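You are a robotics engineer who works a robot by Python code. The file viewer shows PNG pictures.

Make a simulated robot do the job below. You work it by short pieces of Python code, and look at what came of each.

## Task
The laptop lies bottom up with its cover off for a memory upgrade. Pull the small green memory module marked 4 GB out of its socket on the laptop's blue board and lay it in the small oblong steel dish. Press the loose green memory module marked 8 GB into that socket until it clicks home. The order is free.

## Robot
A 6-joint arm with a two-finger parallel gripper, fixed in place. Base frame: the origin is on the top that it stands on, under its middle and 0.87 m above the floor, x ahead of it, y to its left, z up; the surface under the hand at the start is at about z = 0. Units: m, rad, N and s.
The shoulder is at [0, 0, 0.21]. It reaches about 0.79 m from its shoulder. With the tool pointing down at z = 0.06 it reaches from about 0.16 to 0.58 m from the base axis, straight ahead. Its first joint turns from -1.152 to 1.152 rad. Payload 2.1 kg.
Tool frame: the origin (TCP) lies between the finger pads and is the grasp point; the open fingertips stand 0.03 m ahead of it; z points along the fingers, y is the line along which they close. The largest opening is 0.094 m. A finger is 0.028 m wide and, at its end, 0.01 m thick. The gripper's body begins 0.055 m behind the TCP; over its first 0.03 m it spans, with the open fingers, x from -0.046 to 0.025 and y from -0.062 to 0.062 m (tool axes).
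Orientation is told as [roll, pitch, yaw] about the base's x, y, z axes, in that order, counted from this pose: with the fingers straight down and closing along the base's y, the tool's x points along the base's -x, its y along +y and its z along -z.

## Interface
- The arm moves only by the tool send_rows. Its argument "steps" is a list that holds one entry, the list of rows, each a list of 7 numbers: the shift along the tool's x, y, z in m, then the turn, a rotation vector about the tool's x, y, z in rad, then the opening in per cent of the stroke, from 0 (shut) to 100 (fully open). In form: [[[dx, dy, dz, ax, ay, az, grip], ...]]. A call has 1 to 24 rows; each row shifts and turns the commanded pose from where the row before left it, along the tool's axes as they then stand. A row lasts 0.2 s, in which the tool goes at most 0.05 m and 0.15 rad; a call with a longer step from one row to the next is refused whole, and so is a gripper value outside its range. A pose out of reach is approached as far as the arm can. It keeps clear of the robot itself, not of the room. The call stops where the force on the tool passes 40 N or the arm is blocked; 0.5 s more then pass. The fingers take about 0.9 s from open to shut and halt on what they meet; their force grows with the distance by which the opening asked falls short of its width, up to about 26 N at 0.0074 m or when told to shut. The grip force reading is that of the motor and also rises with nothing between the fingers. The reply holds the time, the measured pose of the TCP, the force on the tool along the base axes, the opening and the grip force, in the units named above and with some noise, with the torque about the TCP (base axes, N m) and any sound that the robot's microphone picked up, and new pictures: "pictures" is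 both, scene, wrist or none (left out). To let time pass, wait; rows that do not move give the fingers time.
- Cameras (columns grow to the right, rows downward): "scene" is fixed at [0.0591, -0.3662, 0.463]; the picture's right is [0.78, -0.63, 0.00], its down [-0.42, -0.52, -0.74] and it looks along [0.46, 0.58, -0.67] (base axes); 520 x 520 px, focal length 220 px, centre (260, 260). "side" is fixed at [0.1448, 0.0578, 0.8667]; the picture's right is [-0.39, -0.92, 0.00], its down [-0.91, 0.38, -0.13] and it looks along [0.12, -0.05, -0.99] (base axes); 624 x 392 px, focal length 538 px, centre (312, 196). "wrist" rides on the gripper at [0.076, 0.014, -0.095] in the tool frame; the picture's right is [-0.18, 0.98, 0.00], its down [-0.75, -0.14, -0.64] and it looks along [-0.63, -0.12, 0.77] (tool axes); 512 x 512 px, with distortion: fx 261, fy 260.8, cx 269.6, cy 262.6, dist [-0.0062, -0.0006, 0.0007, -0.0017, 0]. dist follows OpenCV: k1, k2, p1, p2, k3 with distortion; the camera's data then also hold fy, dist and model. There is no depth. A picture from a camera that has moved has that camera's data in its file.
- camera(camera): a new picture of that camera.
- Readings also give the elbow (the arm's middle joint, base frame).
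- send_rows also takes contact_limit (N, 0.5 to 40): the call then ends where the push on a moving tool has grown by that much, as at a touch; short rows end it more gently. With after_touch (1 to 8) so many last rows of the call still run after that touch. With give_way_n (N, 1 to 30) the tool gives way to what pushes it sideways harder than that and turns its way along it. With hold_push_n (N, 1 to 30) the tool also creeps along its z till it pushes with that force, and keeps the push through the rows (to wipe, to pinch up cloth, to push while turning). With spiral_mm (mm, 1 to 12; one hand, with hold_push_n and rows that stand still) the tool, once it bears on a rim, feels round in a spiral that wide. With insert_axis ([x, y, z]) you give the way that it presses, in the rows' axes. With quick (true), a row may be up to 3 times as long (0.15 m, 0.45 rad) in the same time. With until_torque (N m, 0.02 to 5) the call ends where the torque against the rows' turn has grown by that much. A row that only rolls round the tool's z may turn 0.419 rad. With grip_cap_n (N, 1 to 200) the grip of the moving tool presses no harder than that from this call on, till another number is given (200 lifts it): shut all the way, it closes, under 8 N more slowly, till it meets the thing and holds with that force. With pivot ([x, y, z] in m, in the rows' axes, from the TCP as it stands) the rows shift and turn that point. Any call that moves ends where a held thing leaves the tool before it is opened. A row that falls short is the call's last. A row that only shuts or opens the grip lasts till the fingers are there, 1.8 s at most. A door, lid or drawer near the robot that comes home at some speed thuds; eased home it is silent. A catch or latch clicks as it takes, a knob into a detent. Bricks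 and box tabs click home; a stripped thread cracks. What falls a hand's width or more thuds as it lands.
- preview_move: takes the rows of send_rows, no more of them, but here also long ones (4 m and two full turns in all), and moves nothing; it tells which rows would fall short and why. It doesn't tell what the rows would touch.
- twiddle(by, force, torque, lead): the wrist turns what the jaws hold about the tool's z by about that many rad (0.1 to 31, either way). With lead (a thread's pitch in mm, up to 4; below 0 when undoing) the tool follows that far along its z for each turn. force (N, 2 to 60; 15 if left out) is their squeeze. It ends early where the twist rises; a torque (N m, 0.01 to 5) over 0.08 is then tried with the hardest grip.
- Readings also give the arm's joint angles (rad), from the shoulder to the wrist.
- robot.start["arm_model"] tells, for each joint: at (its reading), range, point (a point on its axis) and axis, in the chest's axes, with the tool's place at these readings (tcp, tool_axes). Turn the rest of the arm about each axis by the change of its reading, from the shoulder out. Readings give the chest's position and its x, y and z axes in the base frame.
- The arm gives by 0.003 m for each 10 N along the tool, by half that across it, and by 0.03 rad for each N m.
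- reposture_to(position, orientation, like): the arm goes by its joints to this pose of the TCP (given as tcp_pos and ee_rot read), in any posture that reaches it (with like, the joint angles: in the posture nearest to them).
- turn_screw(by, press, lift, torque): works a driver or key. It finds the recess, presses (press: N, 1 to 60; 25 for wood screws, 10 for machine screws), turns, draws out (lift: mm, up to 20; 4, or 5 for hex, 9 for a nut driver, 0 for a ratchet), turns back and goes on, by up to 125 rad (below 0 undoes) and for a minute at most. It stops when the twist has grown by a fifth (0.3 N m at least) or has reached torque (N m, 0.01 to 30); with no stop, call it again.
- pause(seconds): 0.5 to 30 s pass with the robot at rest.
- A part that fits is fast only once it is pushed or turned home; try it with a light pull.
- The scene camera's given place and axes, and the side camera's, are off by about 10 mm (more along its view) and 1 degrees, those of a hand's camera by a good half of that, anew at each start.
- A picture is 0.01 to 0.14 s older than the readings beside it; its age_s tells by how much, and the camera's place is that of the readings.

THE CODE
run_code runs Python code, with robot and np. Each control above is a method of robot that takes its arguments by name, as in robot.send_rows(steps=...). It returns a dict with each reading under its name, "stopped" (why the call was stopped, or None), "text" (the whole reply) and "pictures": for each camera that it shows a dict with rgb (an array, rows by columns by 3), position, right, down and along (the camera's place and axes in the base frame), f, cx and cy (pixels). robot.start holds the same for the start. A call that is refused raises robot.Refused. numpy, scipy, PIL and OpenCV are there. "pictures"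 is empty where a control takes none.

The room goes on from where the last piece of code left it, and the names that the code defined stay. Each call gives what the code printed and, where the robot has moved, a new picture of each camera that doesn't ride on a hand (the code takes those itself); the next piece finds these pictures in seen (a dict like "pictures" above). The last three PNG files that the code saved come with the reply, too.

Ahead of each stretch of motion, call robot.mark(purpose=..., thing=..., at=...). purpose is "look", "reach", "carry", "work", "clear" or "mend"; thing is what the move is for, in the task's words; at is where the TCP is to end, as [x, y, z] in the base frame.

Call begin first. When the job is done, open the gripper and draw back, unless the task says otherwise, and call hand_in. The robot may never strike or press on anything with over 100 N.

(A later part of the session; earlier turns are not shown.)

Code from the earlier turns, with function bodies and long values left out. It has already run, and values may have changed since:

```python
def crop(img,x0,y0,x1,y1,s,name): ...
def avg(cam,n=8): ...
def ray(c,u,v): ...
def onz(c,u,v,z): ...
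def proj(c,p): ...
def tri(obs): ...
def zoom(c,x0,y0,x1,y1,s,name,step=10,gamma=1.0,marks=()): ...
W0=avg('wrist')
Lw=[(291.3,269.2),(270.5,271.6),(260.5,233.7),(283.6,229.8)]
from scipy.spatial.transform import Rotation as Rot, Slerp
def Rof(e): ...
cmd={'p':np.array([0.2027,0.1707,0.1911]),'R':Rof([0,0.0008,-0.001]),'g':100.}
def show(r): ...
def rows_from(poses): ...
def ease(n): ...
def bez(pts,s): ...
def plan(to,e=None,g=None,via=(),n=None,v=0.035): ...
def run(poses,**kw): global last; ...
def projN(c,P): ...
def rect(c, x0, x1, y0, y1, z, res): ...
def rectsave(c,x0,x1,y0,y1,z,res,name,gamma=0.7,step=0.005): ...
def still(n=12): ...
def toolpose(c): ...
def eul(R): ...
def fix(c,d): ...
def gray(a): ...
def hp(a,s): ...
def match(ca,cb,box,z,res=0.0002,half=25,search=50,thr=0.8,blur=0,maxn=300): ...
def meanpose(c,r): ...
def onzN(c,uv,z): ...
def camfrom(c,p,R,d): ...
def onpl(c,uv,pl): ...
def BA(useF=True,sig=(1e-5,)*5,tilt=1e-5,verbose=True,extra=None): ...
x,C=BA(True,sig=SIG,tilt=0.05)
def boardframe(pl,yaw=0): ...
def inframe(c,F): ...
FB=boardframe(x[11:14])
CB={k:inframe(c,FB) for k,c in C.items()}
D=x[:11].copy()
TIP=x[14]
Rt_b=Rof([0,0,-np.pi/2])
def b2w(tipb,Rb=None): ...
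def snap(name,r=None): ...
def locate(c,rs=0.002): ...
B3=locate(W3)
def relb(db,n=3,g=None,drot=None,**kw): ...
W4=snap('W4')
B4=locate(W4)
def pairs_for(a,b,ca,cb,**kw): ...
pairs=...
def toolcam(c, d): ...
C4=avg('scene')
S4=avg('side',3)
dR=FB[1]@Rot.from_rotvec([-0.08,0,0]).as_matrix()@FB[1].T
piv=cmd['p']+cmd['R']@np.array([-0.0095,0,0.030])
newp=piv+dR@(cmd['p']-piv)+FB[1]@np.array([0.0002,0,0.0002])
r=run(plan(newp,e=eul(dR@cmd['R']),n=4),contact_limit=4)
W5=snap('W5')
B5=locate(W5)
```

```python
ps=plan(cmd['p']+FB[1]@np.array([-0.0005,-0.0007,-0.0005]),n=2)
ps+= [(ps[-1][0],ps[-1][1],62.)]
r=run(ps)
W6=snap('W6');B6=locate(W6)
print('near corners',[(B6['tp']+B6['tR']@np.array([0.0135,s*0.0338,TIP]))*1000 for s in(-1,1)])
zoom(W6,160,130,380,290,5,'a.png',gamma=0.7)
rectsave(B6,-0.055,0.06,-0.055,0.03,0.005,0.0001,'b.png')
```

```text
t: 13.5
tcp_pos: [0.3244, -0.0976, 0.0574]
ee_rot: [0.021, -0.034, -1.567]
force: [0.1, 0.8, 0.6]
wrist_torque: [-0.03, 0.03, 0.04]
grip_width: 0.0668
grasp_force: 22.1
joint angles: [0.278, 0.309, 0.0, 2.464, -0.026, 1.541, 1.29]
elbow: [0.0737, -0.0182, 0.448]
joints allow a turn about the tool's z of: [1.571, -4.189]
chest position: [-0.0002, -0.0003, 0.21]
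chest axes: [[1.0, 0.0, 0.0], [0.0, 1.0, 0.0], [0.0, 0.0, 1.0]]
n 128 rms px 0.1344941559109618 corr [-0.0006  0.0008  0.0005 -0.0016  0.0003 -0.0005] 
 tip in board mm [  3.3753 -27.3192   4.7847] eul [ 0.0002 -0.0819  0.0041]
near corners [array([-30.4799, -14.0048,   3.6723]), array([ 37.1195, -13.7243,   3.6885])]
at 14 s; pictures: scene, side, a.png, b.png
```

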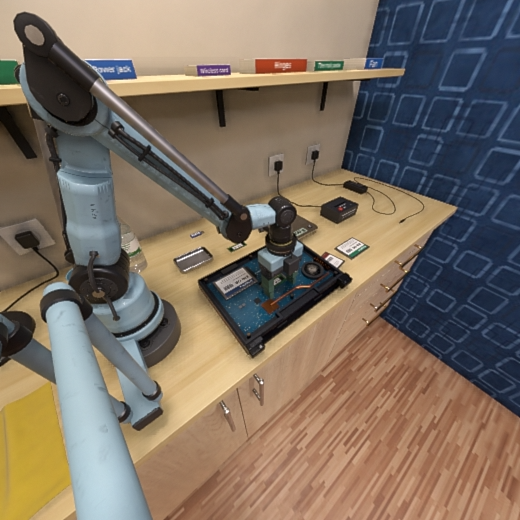

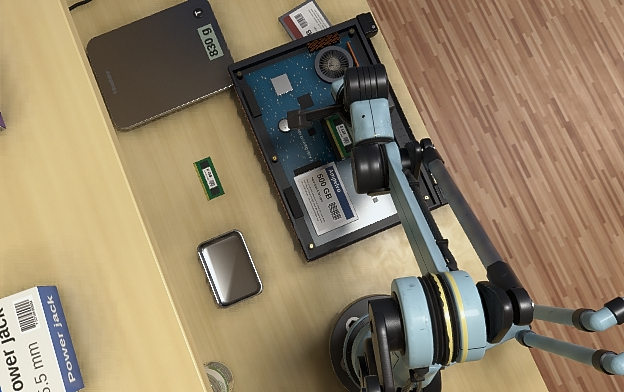

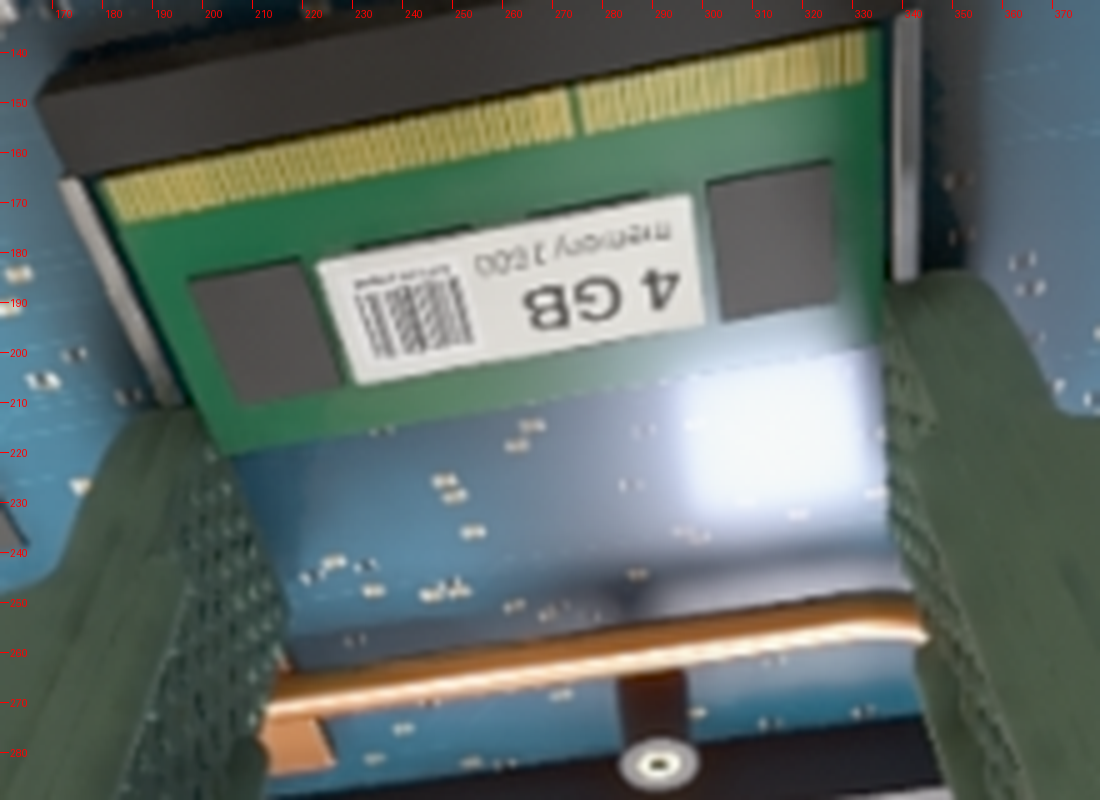

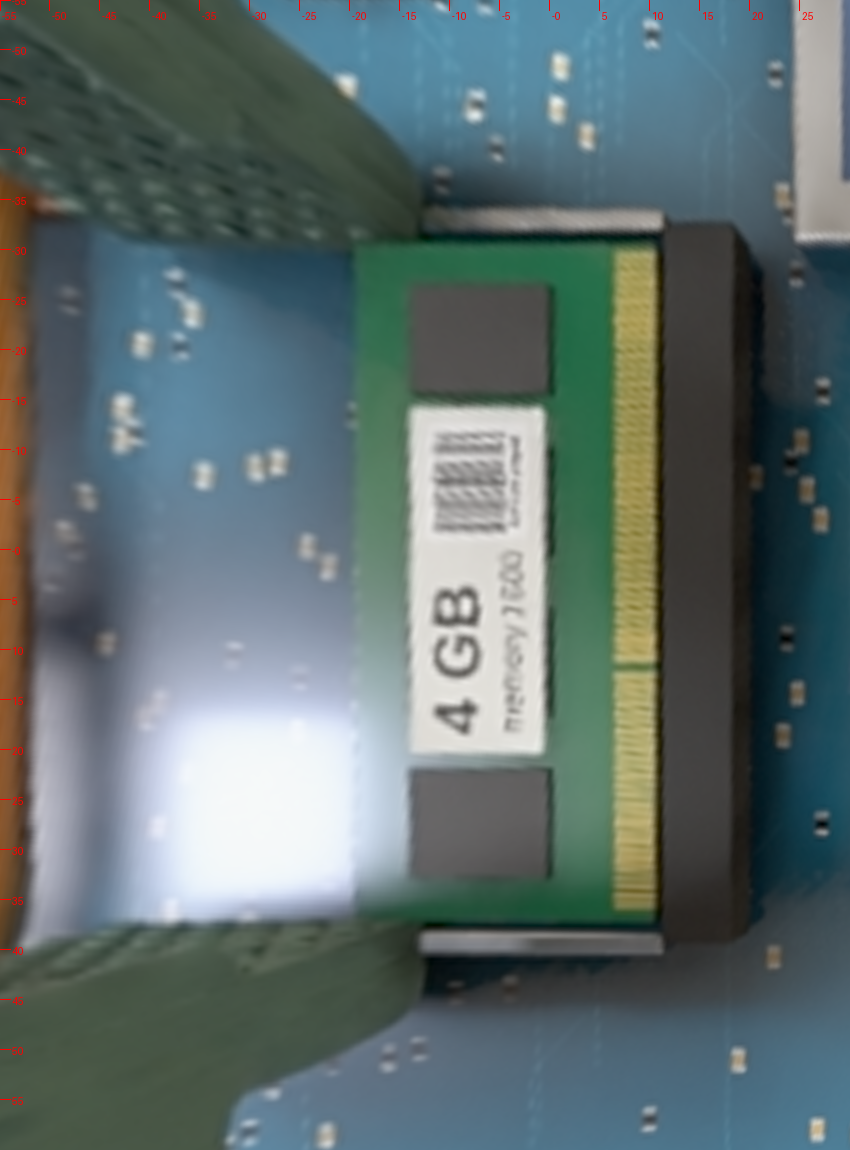

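```python
cmd_seat=dict(p=cmd['p'].copy(),R=cmd['R'].copy())
T=cmd['p']+FB[1]@np.array([0,-0.0003,0.018])
robot.mark(purpose='work',thing='memory module marked 4 GB',at=list(T))
r=run(plan(T,n=9),contact_limit=13)
W7=snap('W7');B7=locate(W7)
zoom(W7,150,90,380,290,5,'a.png',gamma=0.7)
```

```text
t: 15.5
tcp_pos: [0.3227, -0.0991, 0.0749]
ee_rot: [0.023, -0.035, -1.567]
force: [-0.2, -0.7, -1.3]
wrist_torque: [-0.02, 0.01, 0.01]
grip_width: 0.0674
grasp_force: 0.0
joint angles: [0.286, 0.246, 0.0, 2.386, -0.024, 1.539, 1.281]
elbow: [0.0582, -0.019, 0.4491]
joints allow a turn about the tool's z of: [1.571, -4.189]
chest position: [-0.0002, -0.0003, 0.21]
chest axes: [[1.0, 0.0, 0.0], [0.0, 1.0, 0.0], [0.0, 0.0, 1.0]]
heard: pop
n 150 rms px 0.1152579376017544 corr [ 0.0001 -0.0003  0.0003 -0.0013  0.     -0.0009] 
 tip in board mm [  3.0825 -28.8812  21.8749] eul [ 0.0015 -0.0804  0.0044]
at 16 s; pictures: scene, side, a.png
```

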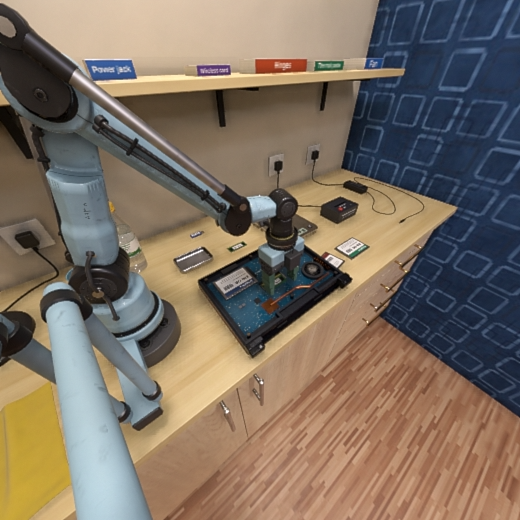

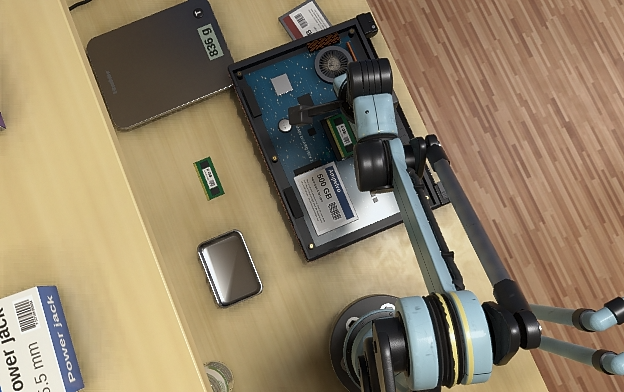

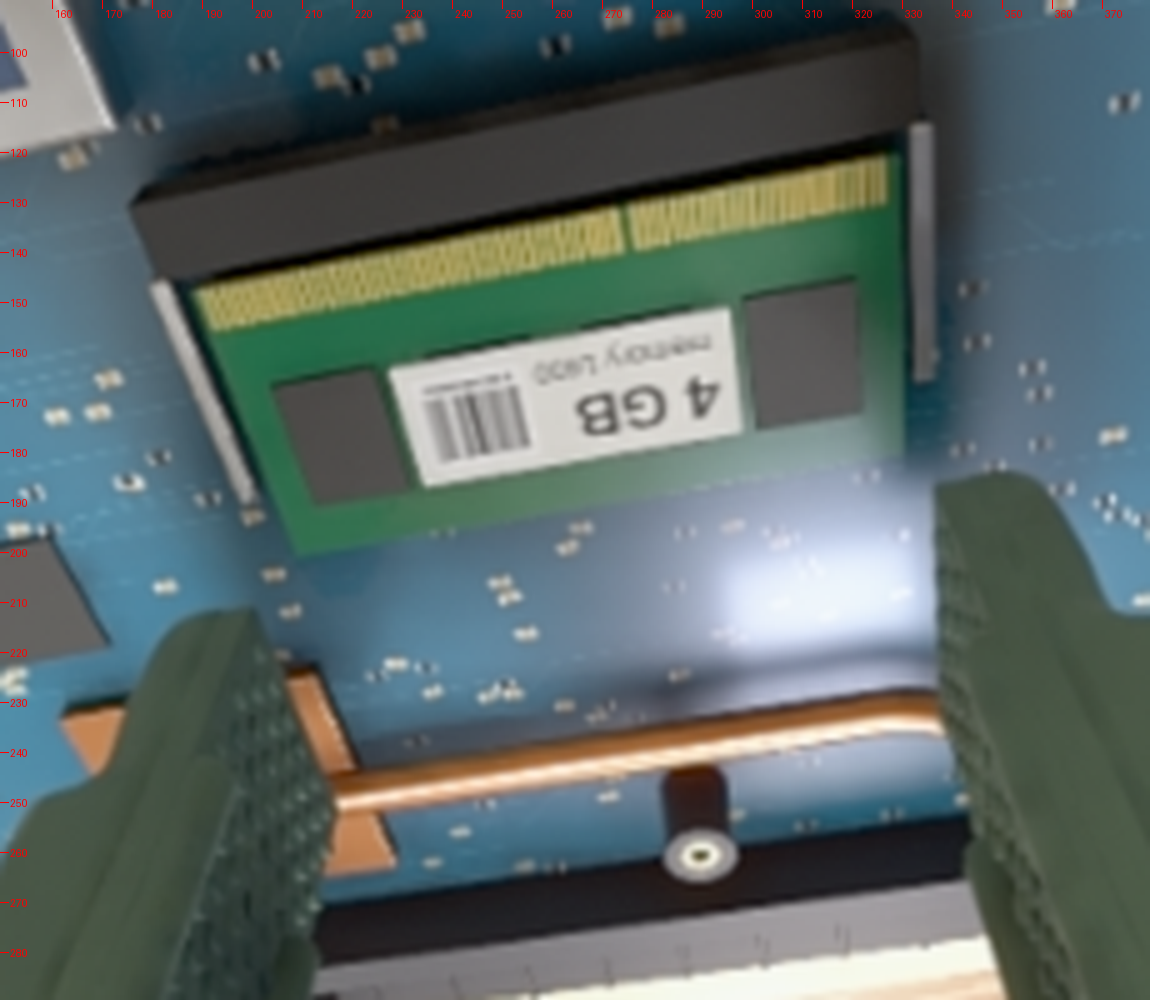

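```python
print(cmd, r['stopped'], {k:v for k,v in r.items() if k not in('pictures','text')})
rectsave(B7,-0.055,0.06,-0.055,0.03,0.005,0.0001,'a.png')
for c,n in ((W6,'b'),(W7,'c')):
    rectsave(toolcam(c,D),-0.055,0.055,-0.03,0.045,-TIP,0.0001,n+'.png',gamma=0.55)
```

```text
{'p': array([ 0.3238, -0.0992,  0.075 ]), 'R': array([[ 0.0007,  0.9998,  0.0204],
       [ 0.9995,  0.    , -0.033 ],
       [-0.033 ,  0.0204, -0.9992]]), 'g': 62.0} None {'stopped': None, 't': 15.5, 'tcp_pos': [0.3227, -0.0991, 0.0749], 'ee_rot': [0.023, -0.035, -1.567], 'force': [-0.2, -0.7, -1.3], 'wrist_torque': [-0.02, 0.01, 0.01], 'grip_width': 0.0674, 'grasp_force': 0.0, 'joint angles': [0.286, 0.246, 0.0, 2.386, -0.024, 1.539, 1.281], 'elbow': [0.0582, -0.019, 0.4491], "joints allow a turn about the tool's z of": [1.571, -4.189], 'chest position': [-0.0002, -0.0003, 0.21], 'chest axes': [[1.0, 0.0, 0.0], [0.0, 1.0, 0.0], [0.0, 0.0, 1.0]], 'heard': 'pop'}
at 16 s; pictures: a.png, b.png, c.png
```

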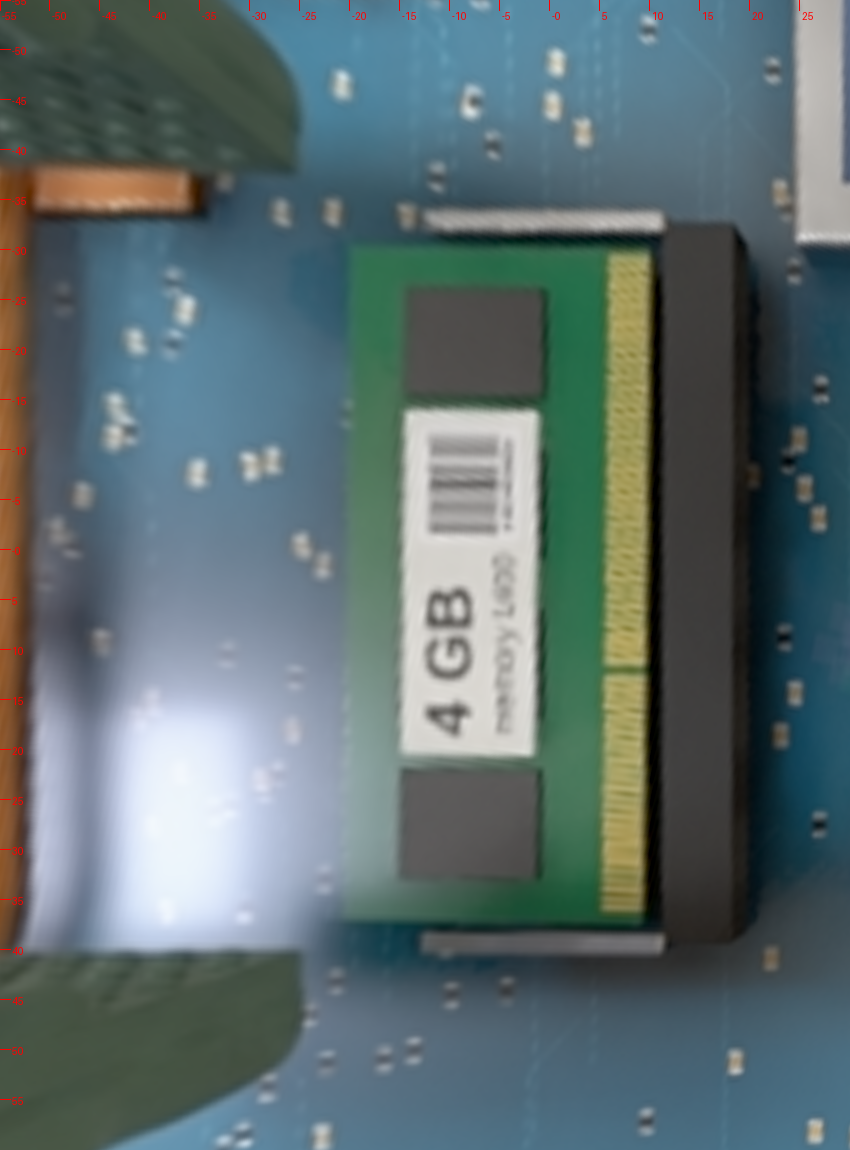

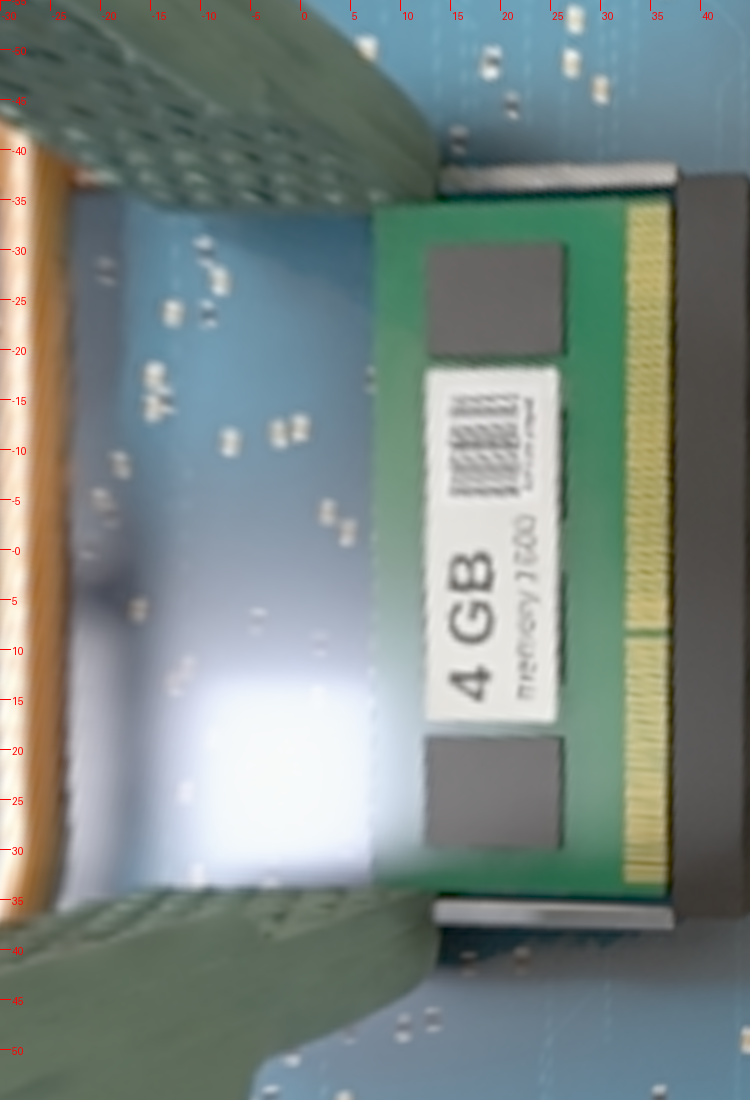

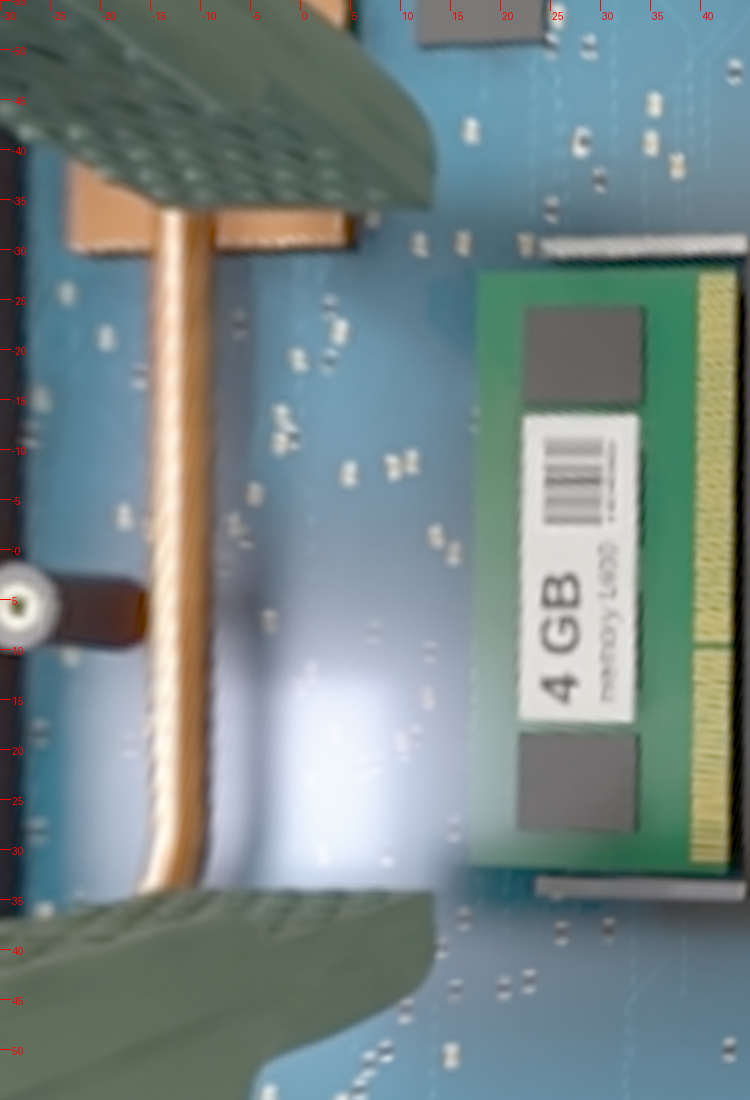

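```python
Gt=np.array([0.0034,-0.0277,0.0048])
robot.mark(purpose='mend',thing='memory module marked 4 GB',at=list(cmd_seat['p']))
r=run(plan(cmd_seat['p']+FB[1]@np.array([0,0.0002,0.0]),g=81,n=8),contact_limit=3)
W8=snap('W8');B8=locate(W8)
zoom(W8,160,130,380,290,5,'a.png',gamma=0.7)
```

```text
t: 18.8
tcp_pos: [0.3244, -0.0992, 0.0576]
ee_rot: [0.023, -0.035, -1.567]
force: [-0.2, -0.2, 0.2]
wrist_torque: [-0.01, 0.0, -0.03]
grip_width: 0.0763
grasp_force: 0.1
joint angles: [0.281, 0.311, 0.0, 2.463, -0.026, 1.541, 1.286]
elbow: [0.0714, -0.0196, 0.4466]
joints allow a turn about the tool's z of: [1.571, -4.189]
chest position: [-0.0002, -0.0003, 0.21]
chest axes: [[1.0, 0.0, 0.0], [0.0, 1.0, 0.0], [0.0, 0.0, 1.0]]
stopped in row 8: the force on the tool changed by as much as was asked; the commanded pose now lies on the row's line, as far along as the tool got
n 127 rms px 0.13854474647977624 corr [ 0.0008  0.0012  0.0002 -0.0011 -0.0001 -0.0002] 
 tip in board mm [  4.0631 -28.5655   4.9116] eul [ 0.0012 -0.0819  0.0043]
at 19 s; pictures: scene, side, a.png
```

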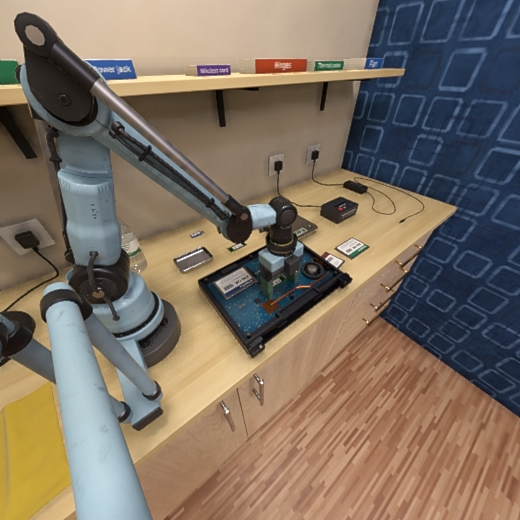

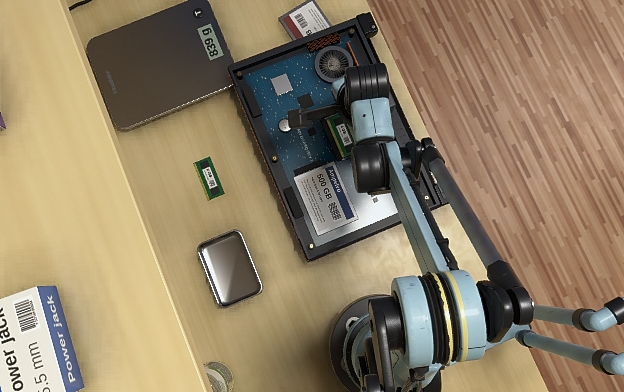

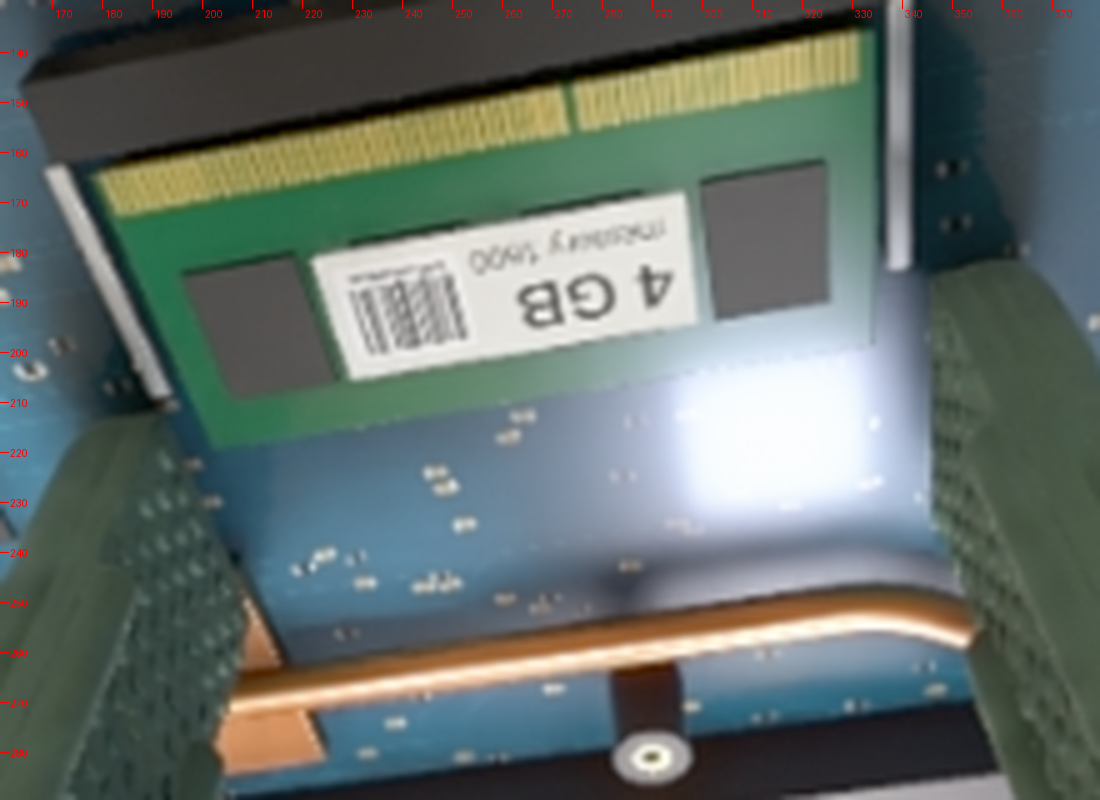

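```python
cmd['p']=cmd['p']+FB[1]@np.array([0,0,0.0003])
ps=plan(cmd['p']+FB[1]@np.array([-0.0005,0.0008,0.0]),n=2)
ps+= [(ps[-1][0],ps[-1][1],0.)]*3
r=run(ps)
W9=snap('W9');B9=locate(W9)
zoom(W9,160,130,380,290,5,'a.png',gamma=0.7)
rectsave(B9,-0.055,0.06,-0.055,0.03,0.005,0.0001,'b.png')
```

```text
t: 20.2
tcp_pos: [0.3255, -0.0964, 0.0577]
ee_rot: [0.023, -0.035, -1.567]
force: [-0.6, -0.9, 0.8]
mean force: [-0.02, -0.34, -0.23]
wrist_torque: [-0.02, -0.04, 0.01]
grip_width: 0.0666
grasp_force: 25.6
joint angles: [0.278, 0.309, 0.0, 2.464, -0.026, 1.541, 1.29]
elbow: [0.0714, -0.0196, 0.4466]
joints allow a turn about the tool's z of: [1.571, -4.189]
chest position: [-0.0002, -0.0003, 0.21]
chest axes: [[1.0, 0.0, 0.0], [0.0, 1.0, 0.0], [0.0, 0.0, 1.0]]
n 131 rms px 0.1394514797684301 corr [-0.0003  0.0002  0.0007 -0.001   0.0012 -0.0005] 
 tip in board mm [  3.4669 -27.3363   4.8152] eul [ 0.001  -0.0826  0.0042]
at 20 s; pictures: scene, side, a.png, b.png
```

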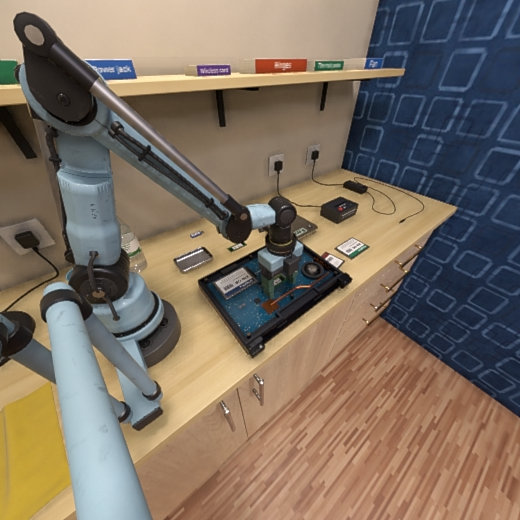

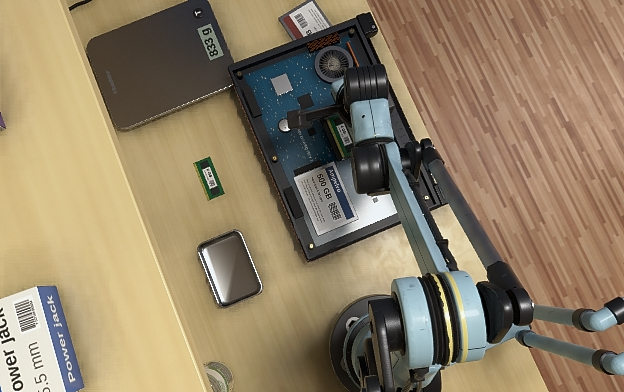

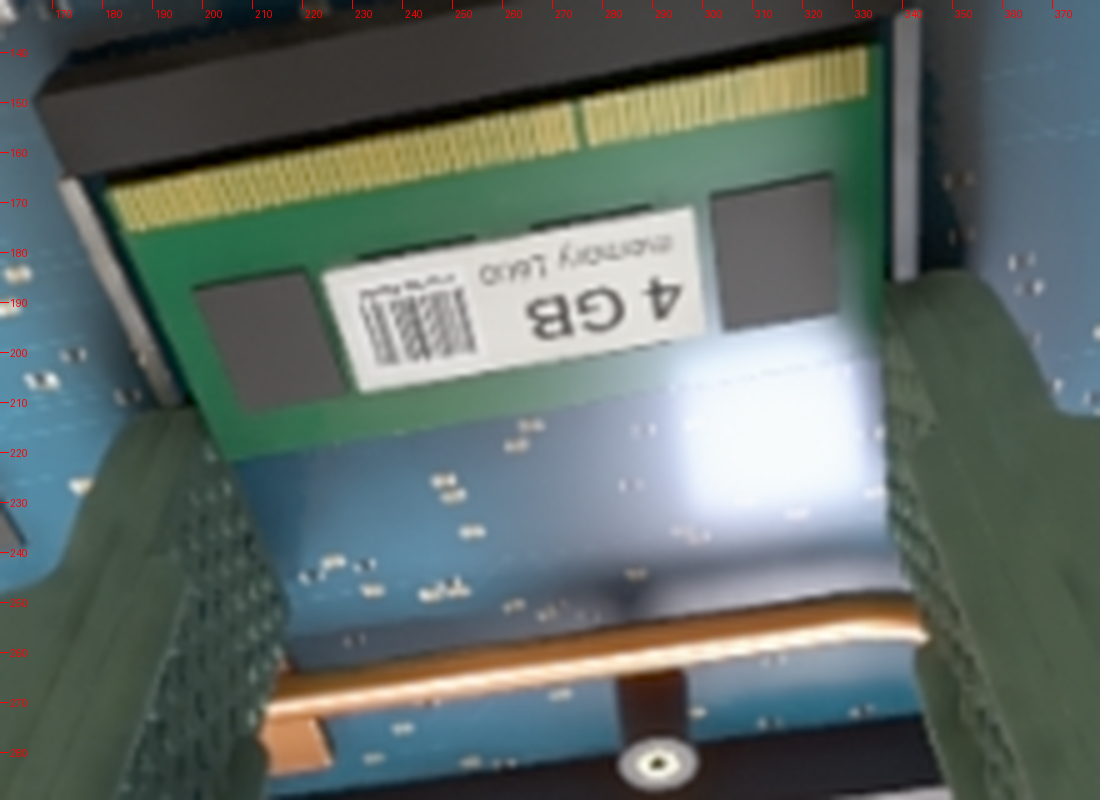

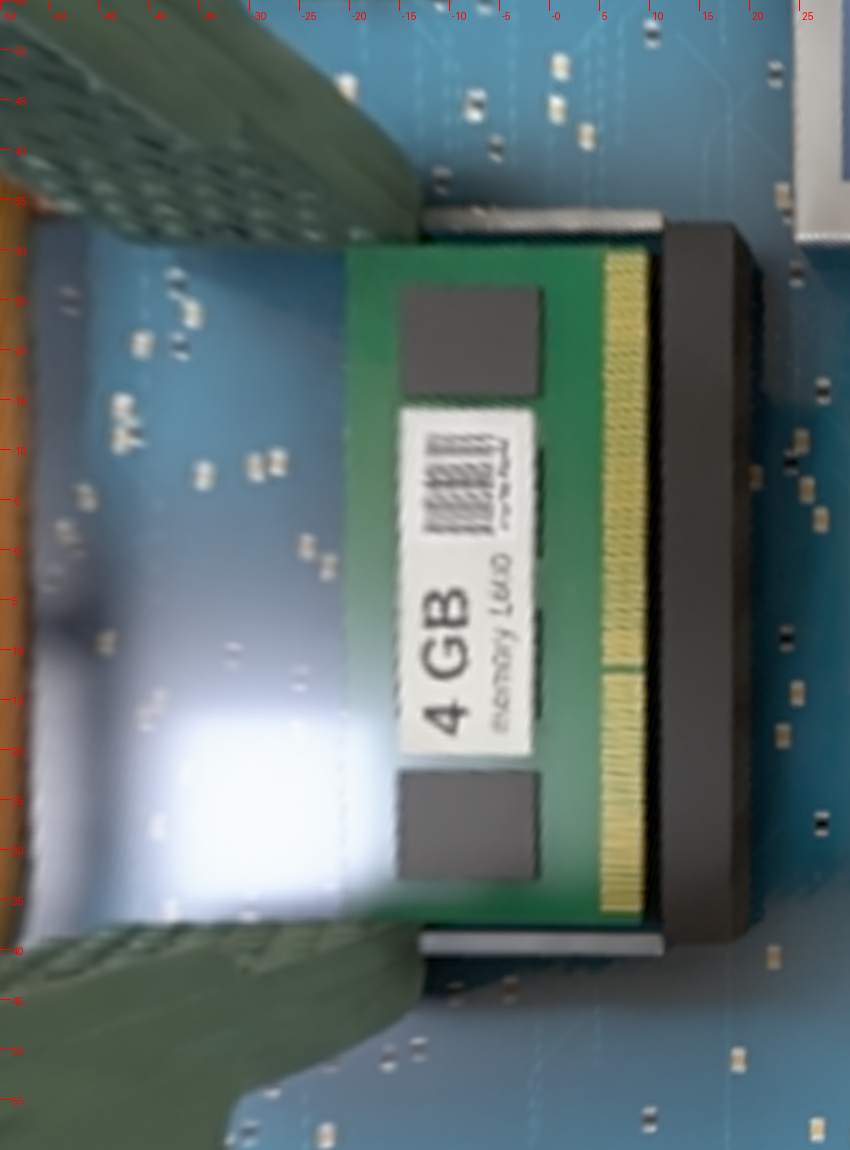

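```python
T=cmd['p']+FB[1]@np.array([0,-0.0005,0.022])
robot.mark(purpose='work',thing='memory module marked 4 GB',at=list(T))
r=run(plan(T,n=6))
W10=snap('W10');B10=locate(W10)
zoom(W10,150,80,380,280,5,'a.png',gamma=0.6)
S5=avg('side');zoom(S5,180,215,280,320,10,'b.png')
```

```text
t: 21.8
tcp_pos: [0.3232, -0.0981, 0.0792]
ee_rot: [0.023, -0.035, -1.567]
force: [0.3, 0.4, 0.6]
wrist_torque: [-0.03, 0.04, -0.01]
grip_width: 0.0666
grasp_force: 25.3
joint angles: [0.279, 0.227, 0.0, 2.361, -0.026, 1.541, 1.288]
elbow: [0.0522, -0.0149, 0.4557]
joints allow a turn about the tool's z of: [1.571, -4.189]
chest position: [-0.0002, -0.0003, 0.21]
chest axes: [[1.0, 0.0, 0.0], [0.0, 1.0, 0.0], [0.0, 0.0, 1.0]]
n 140 rms px 0.11084112603769813 corr [-0.      0.0007  0.0006 -0.0009  0.0006  0.0003] 
 tip in board mm [  3.4658 -26.4661  27.0252] eul [ 0.0014 -0.0817  0.0044]
at 22 s; pictures: scene, side, a.png, b.png
```

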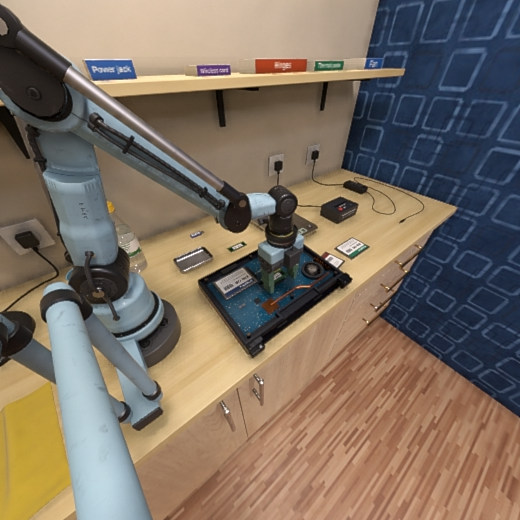

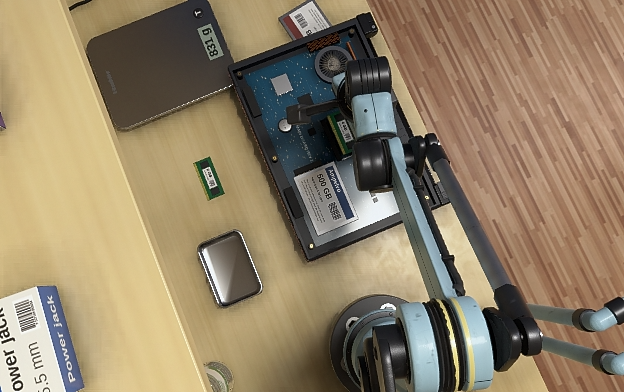

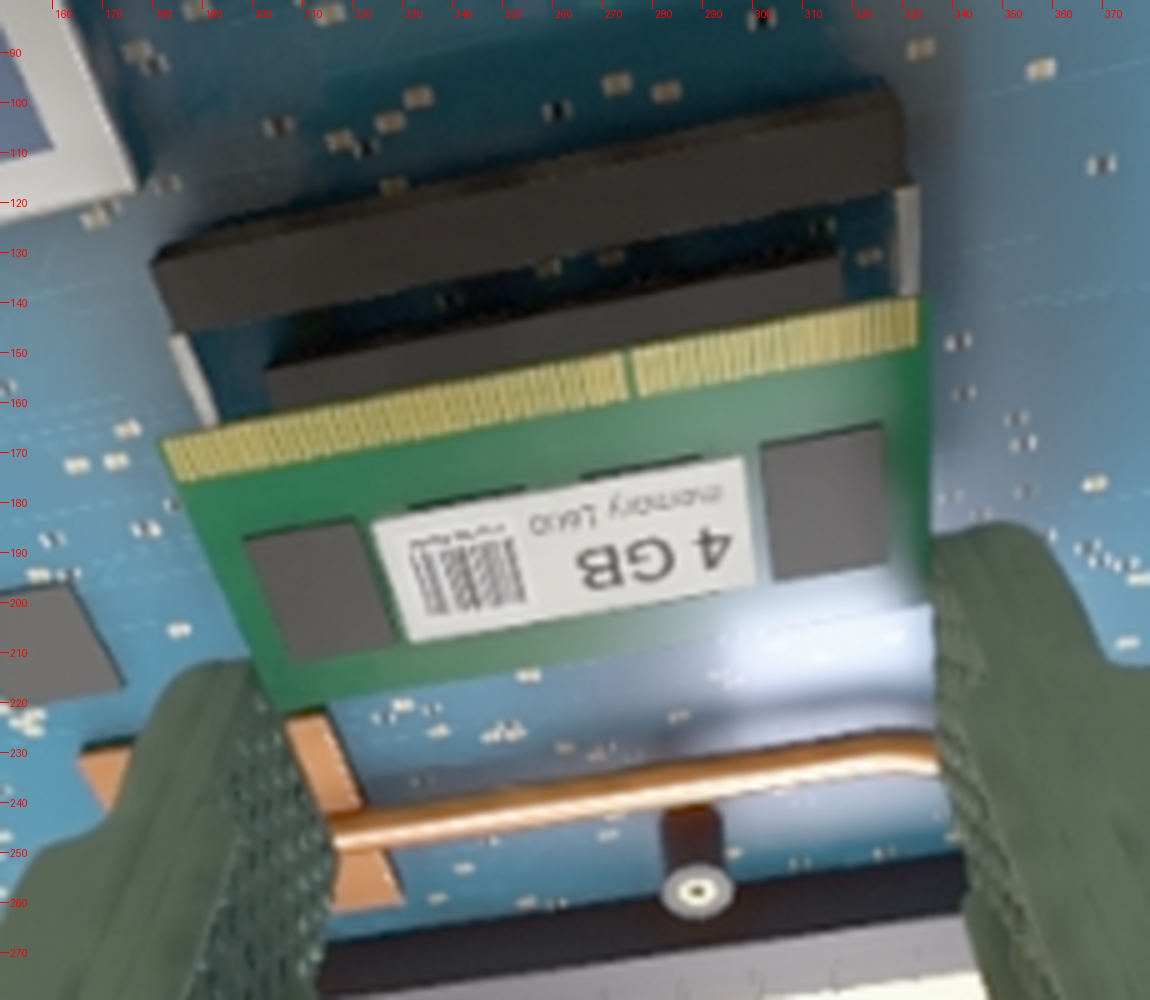

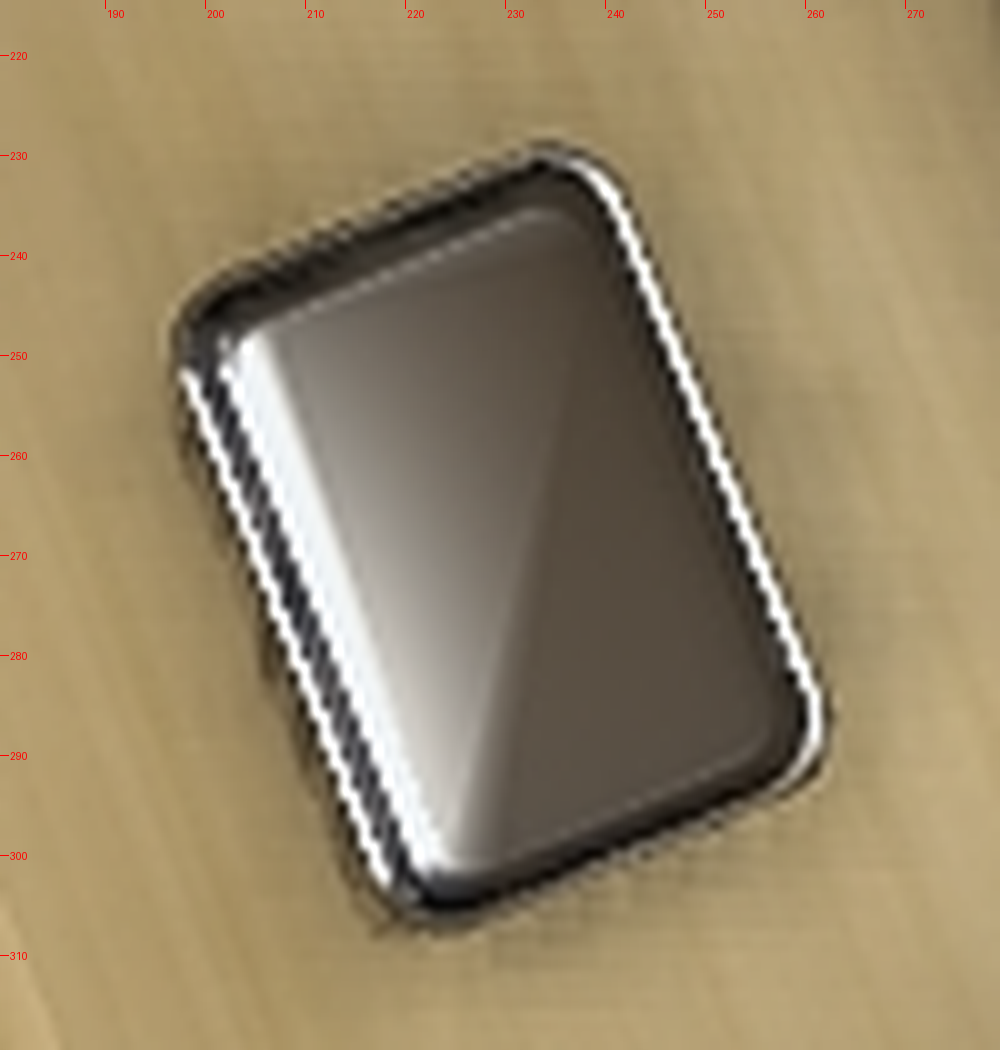

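```python
rectsave(C['W0'],0.12,0.39,0.11,0.24,0.018,0.00025,'a.png',step=0.01)
rectsave(S5,0.12,0.39,0.11,0.24,0.018,0.00025,'b.png',step=0.01)
rectsave(C['W0'],0.12,0.39,0.11,0.24,0.002,0.00025,'c.png',step=0.01)
A=onzN(C['W0'],Lw,0.002);print(A,A.mean(0),[np.linalg.norm(A[i]-A[i-1]) for i in range(4)]);print(C['W0']['position'])
```

```text
[[0.3855 0.1646 0.002 ]
 [0.3844 0.1343 0.002 ]
 [0.3167 0.1346 0.002 ]
 [0.3164 0.1647 0.002 ]] [0.3507 0.1496 0.002 ] [np.float64(0.0690150980623411), np.float64(0.03033399628863227), np.float64(0.06769827798379946), np.float64(0.03014830837488017)]
[0.1314 0.1848 0.2807]
at 22 s; pictures: a.png, b.png, c.png
```

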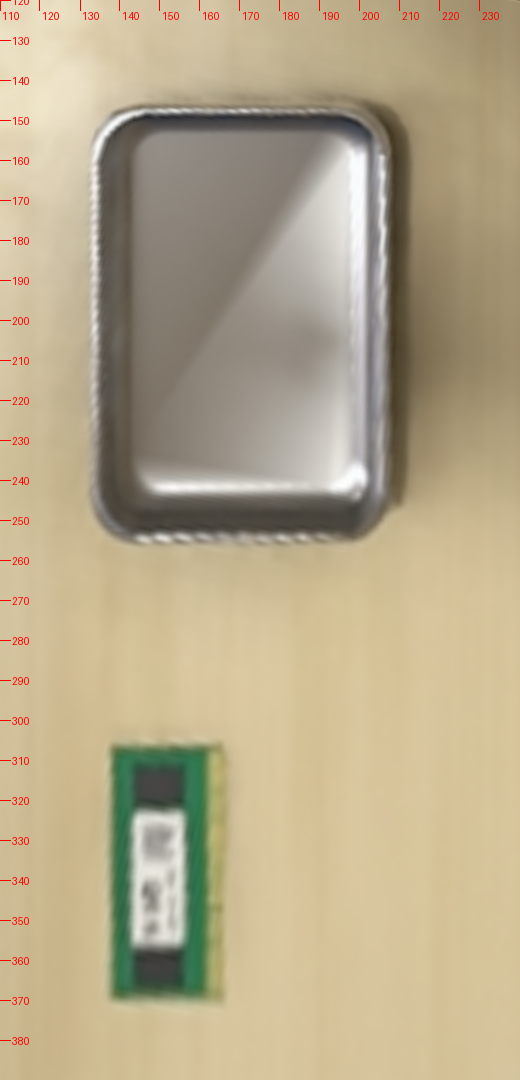

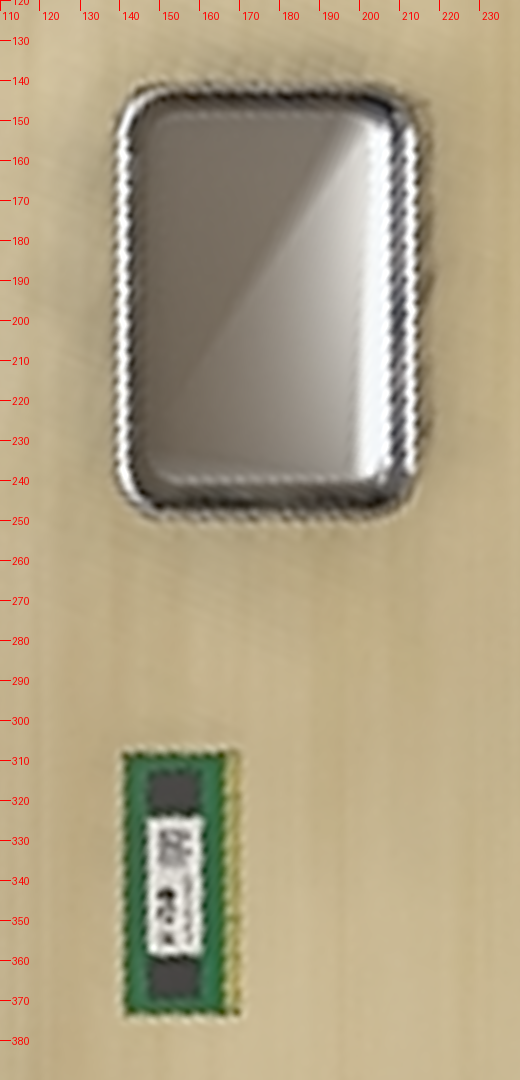

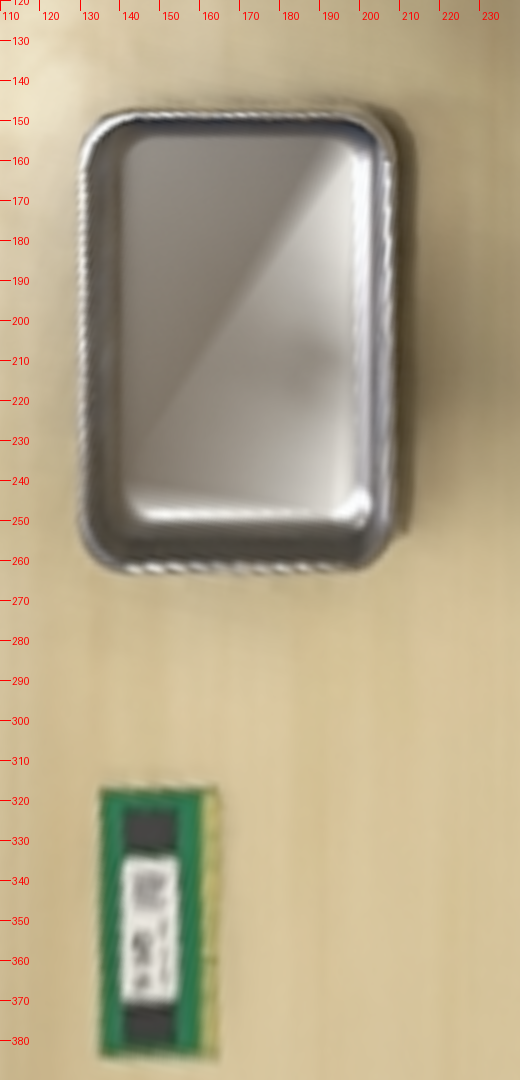

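```python
Ed=[0,-0.080,-np.pi/2];Rd=Rof(Ed)
tipd=np.array([0.2015,0.1595,0.0030])
Td=tipd-Rd[:,2]*0.030
robot.mark(purpose='carry',thing='memory module marked 4 GB',at=list(Td))
T=Td+[0,0,0.028]
ps=plan(T,e=Ed,via=[cmd['p']+[-0.005,0.03,0.06],T+[0.02,-0.03,0.08]],v=0.032)
print(len(ps),np.array([p[0] for p in ps]))
r=run(ps)
W11=snap('W11');print(W11['tp'],W11['tp']+W11['tR'][:,2]*0.03)
zoom(W11,0,0,512,400,2,'a.png',step=50)
rectsave(W11,0.135,0.27,0.11,0.225,0.017,0.000125,'b.png')
```

```text
16 [[ 0.3229 -0.0972  0.082 ]
 [ 0.3214 -0.0918  0.0891]
 [ 0.3177 -0.0809  0.0984]
 [ 0.3112 -0.0645  0.1074]
 [ 0.3022 -0.0432  0.1148]
 [ 0.2911 -0.0184  0.1199]
 [ 0.2787  0.0088  0.1225]
 [ 0.2654  0.037   0.1224]
 [ 0.252   0.065   0.1194]
 [ 0.239   0.0914  0.1135]
 [ 0.2272  0.1149  0.105 ]
 [ 0.2172  0.1342  0.0943]
 [ 0.2096  0.1482  0.0824]
 [ 0.2047  0.1567  0.0714]
 [ 0.2022  0.1608  0.0637]
 [ 0.2015  0.1619  0.0609]]
t: 25.3
tcp_pos: [0.2018, 0.1608, 0.062]
ee_rot: [0.001, -0.077, -1.568]
force: [1.2, 0.5, -0.1]
wrist_torque: [-0.01, -0.01, -0.02]
grip_width: 0.0666
grasp_force: 26.3
joint angles: [-0.723, 0.08, 0.0, 2.512, -0.059, 1.62, 2.288]
elbow: [0.015, 0.0148, 0.4589]
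joints allow a turn about the tool's z of: [0.698, -5.236]
chest position: [-0.0002, -0.0003, 0.21]
chest axes: [[1.0, 0.0, 0.0], [0.0, 1.0, 0.0], [0.0, 0.0, 1.0]]
[0.202  0.1617 0.0614] [0.2021 0.1594 0.0315]
at 25 s; pictures: scene, side, a.png, b.png
```

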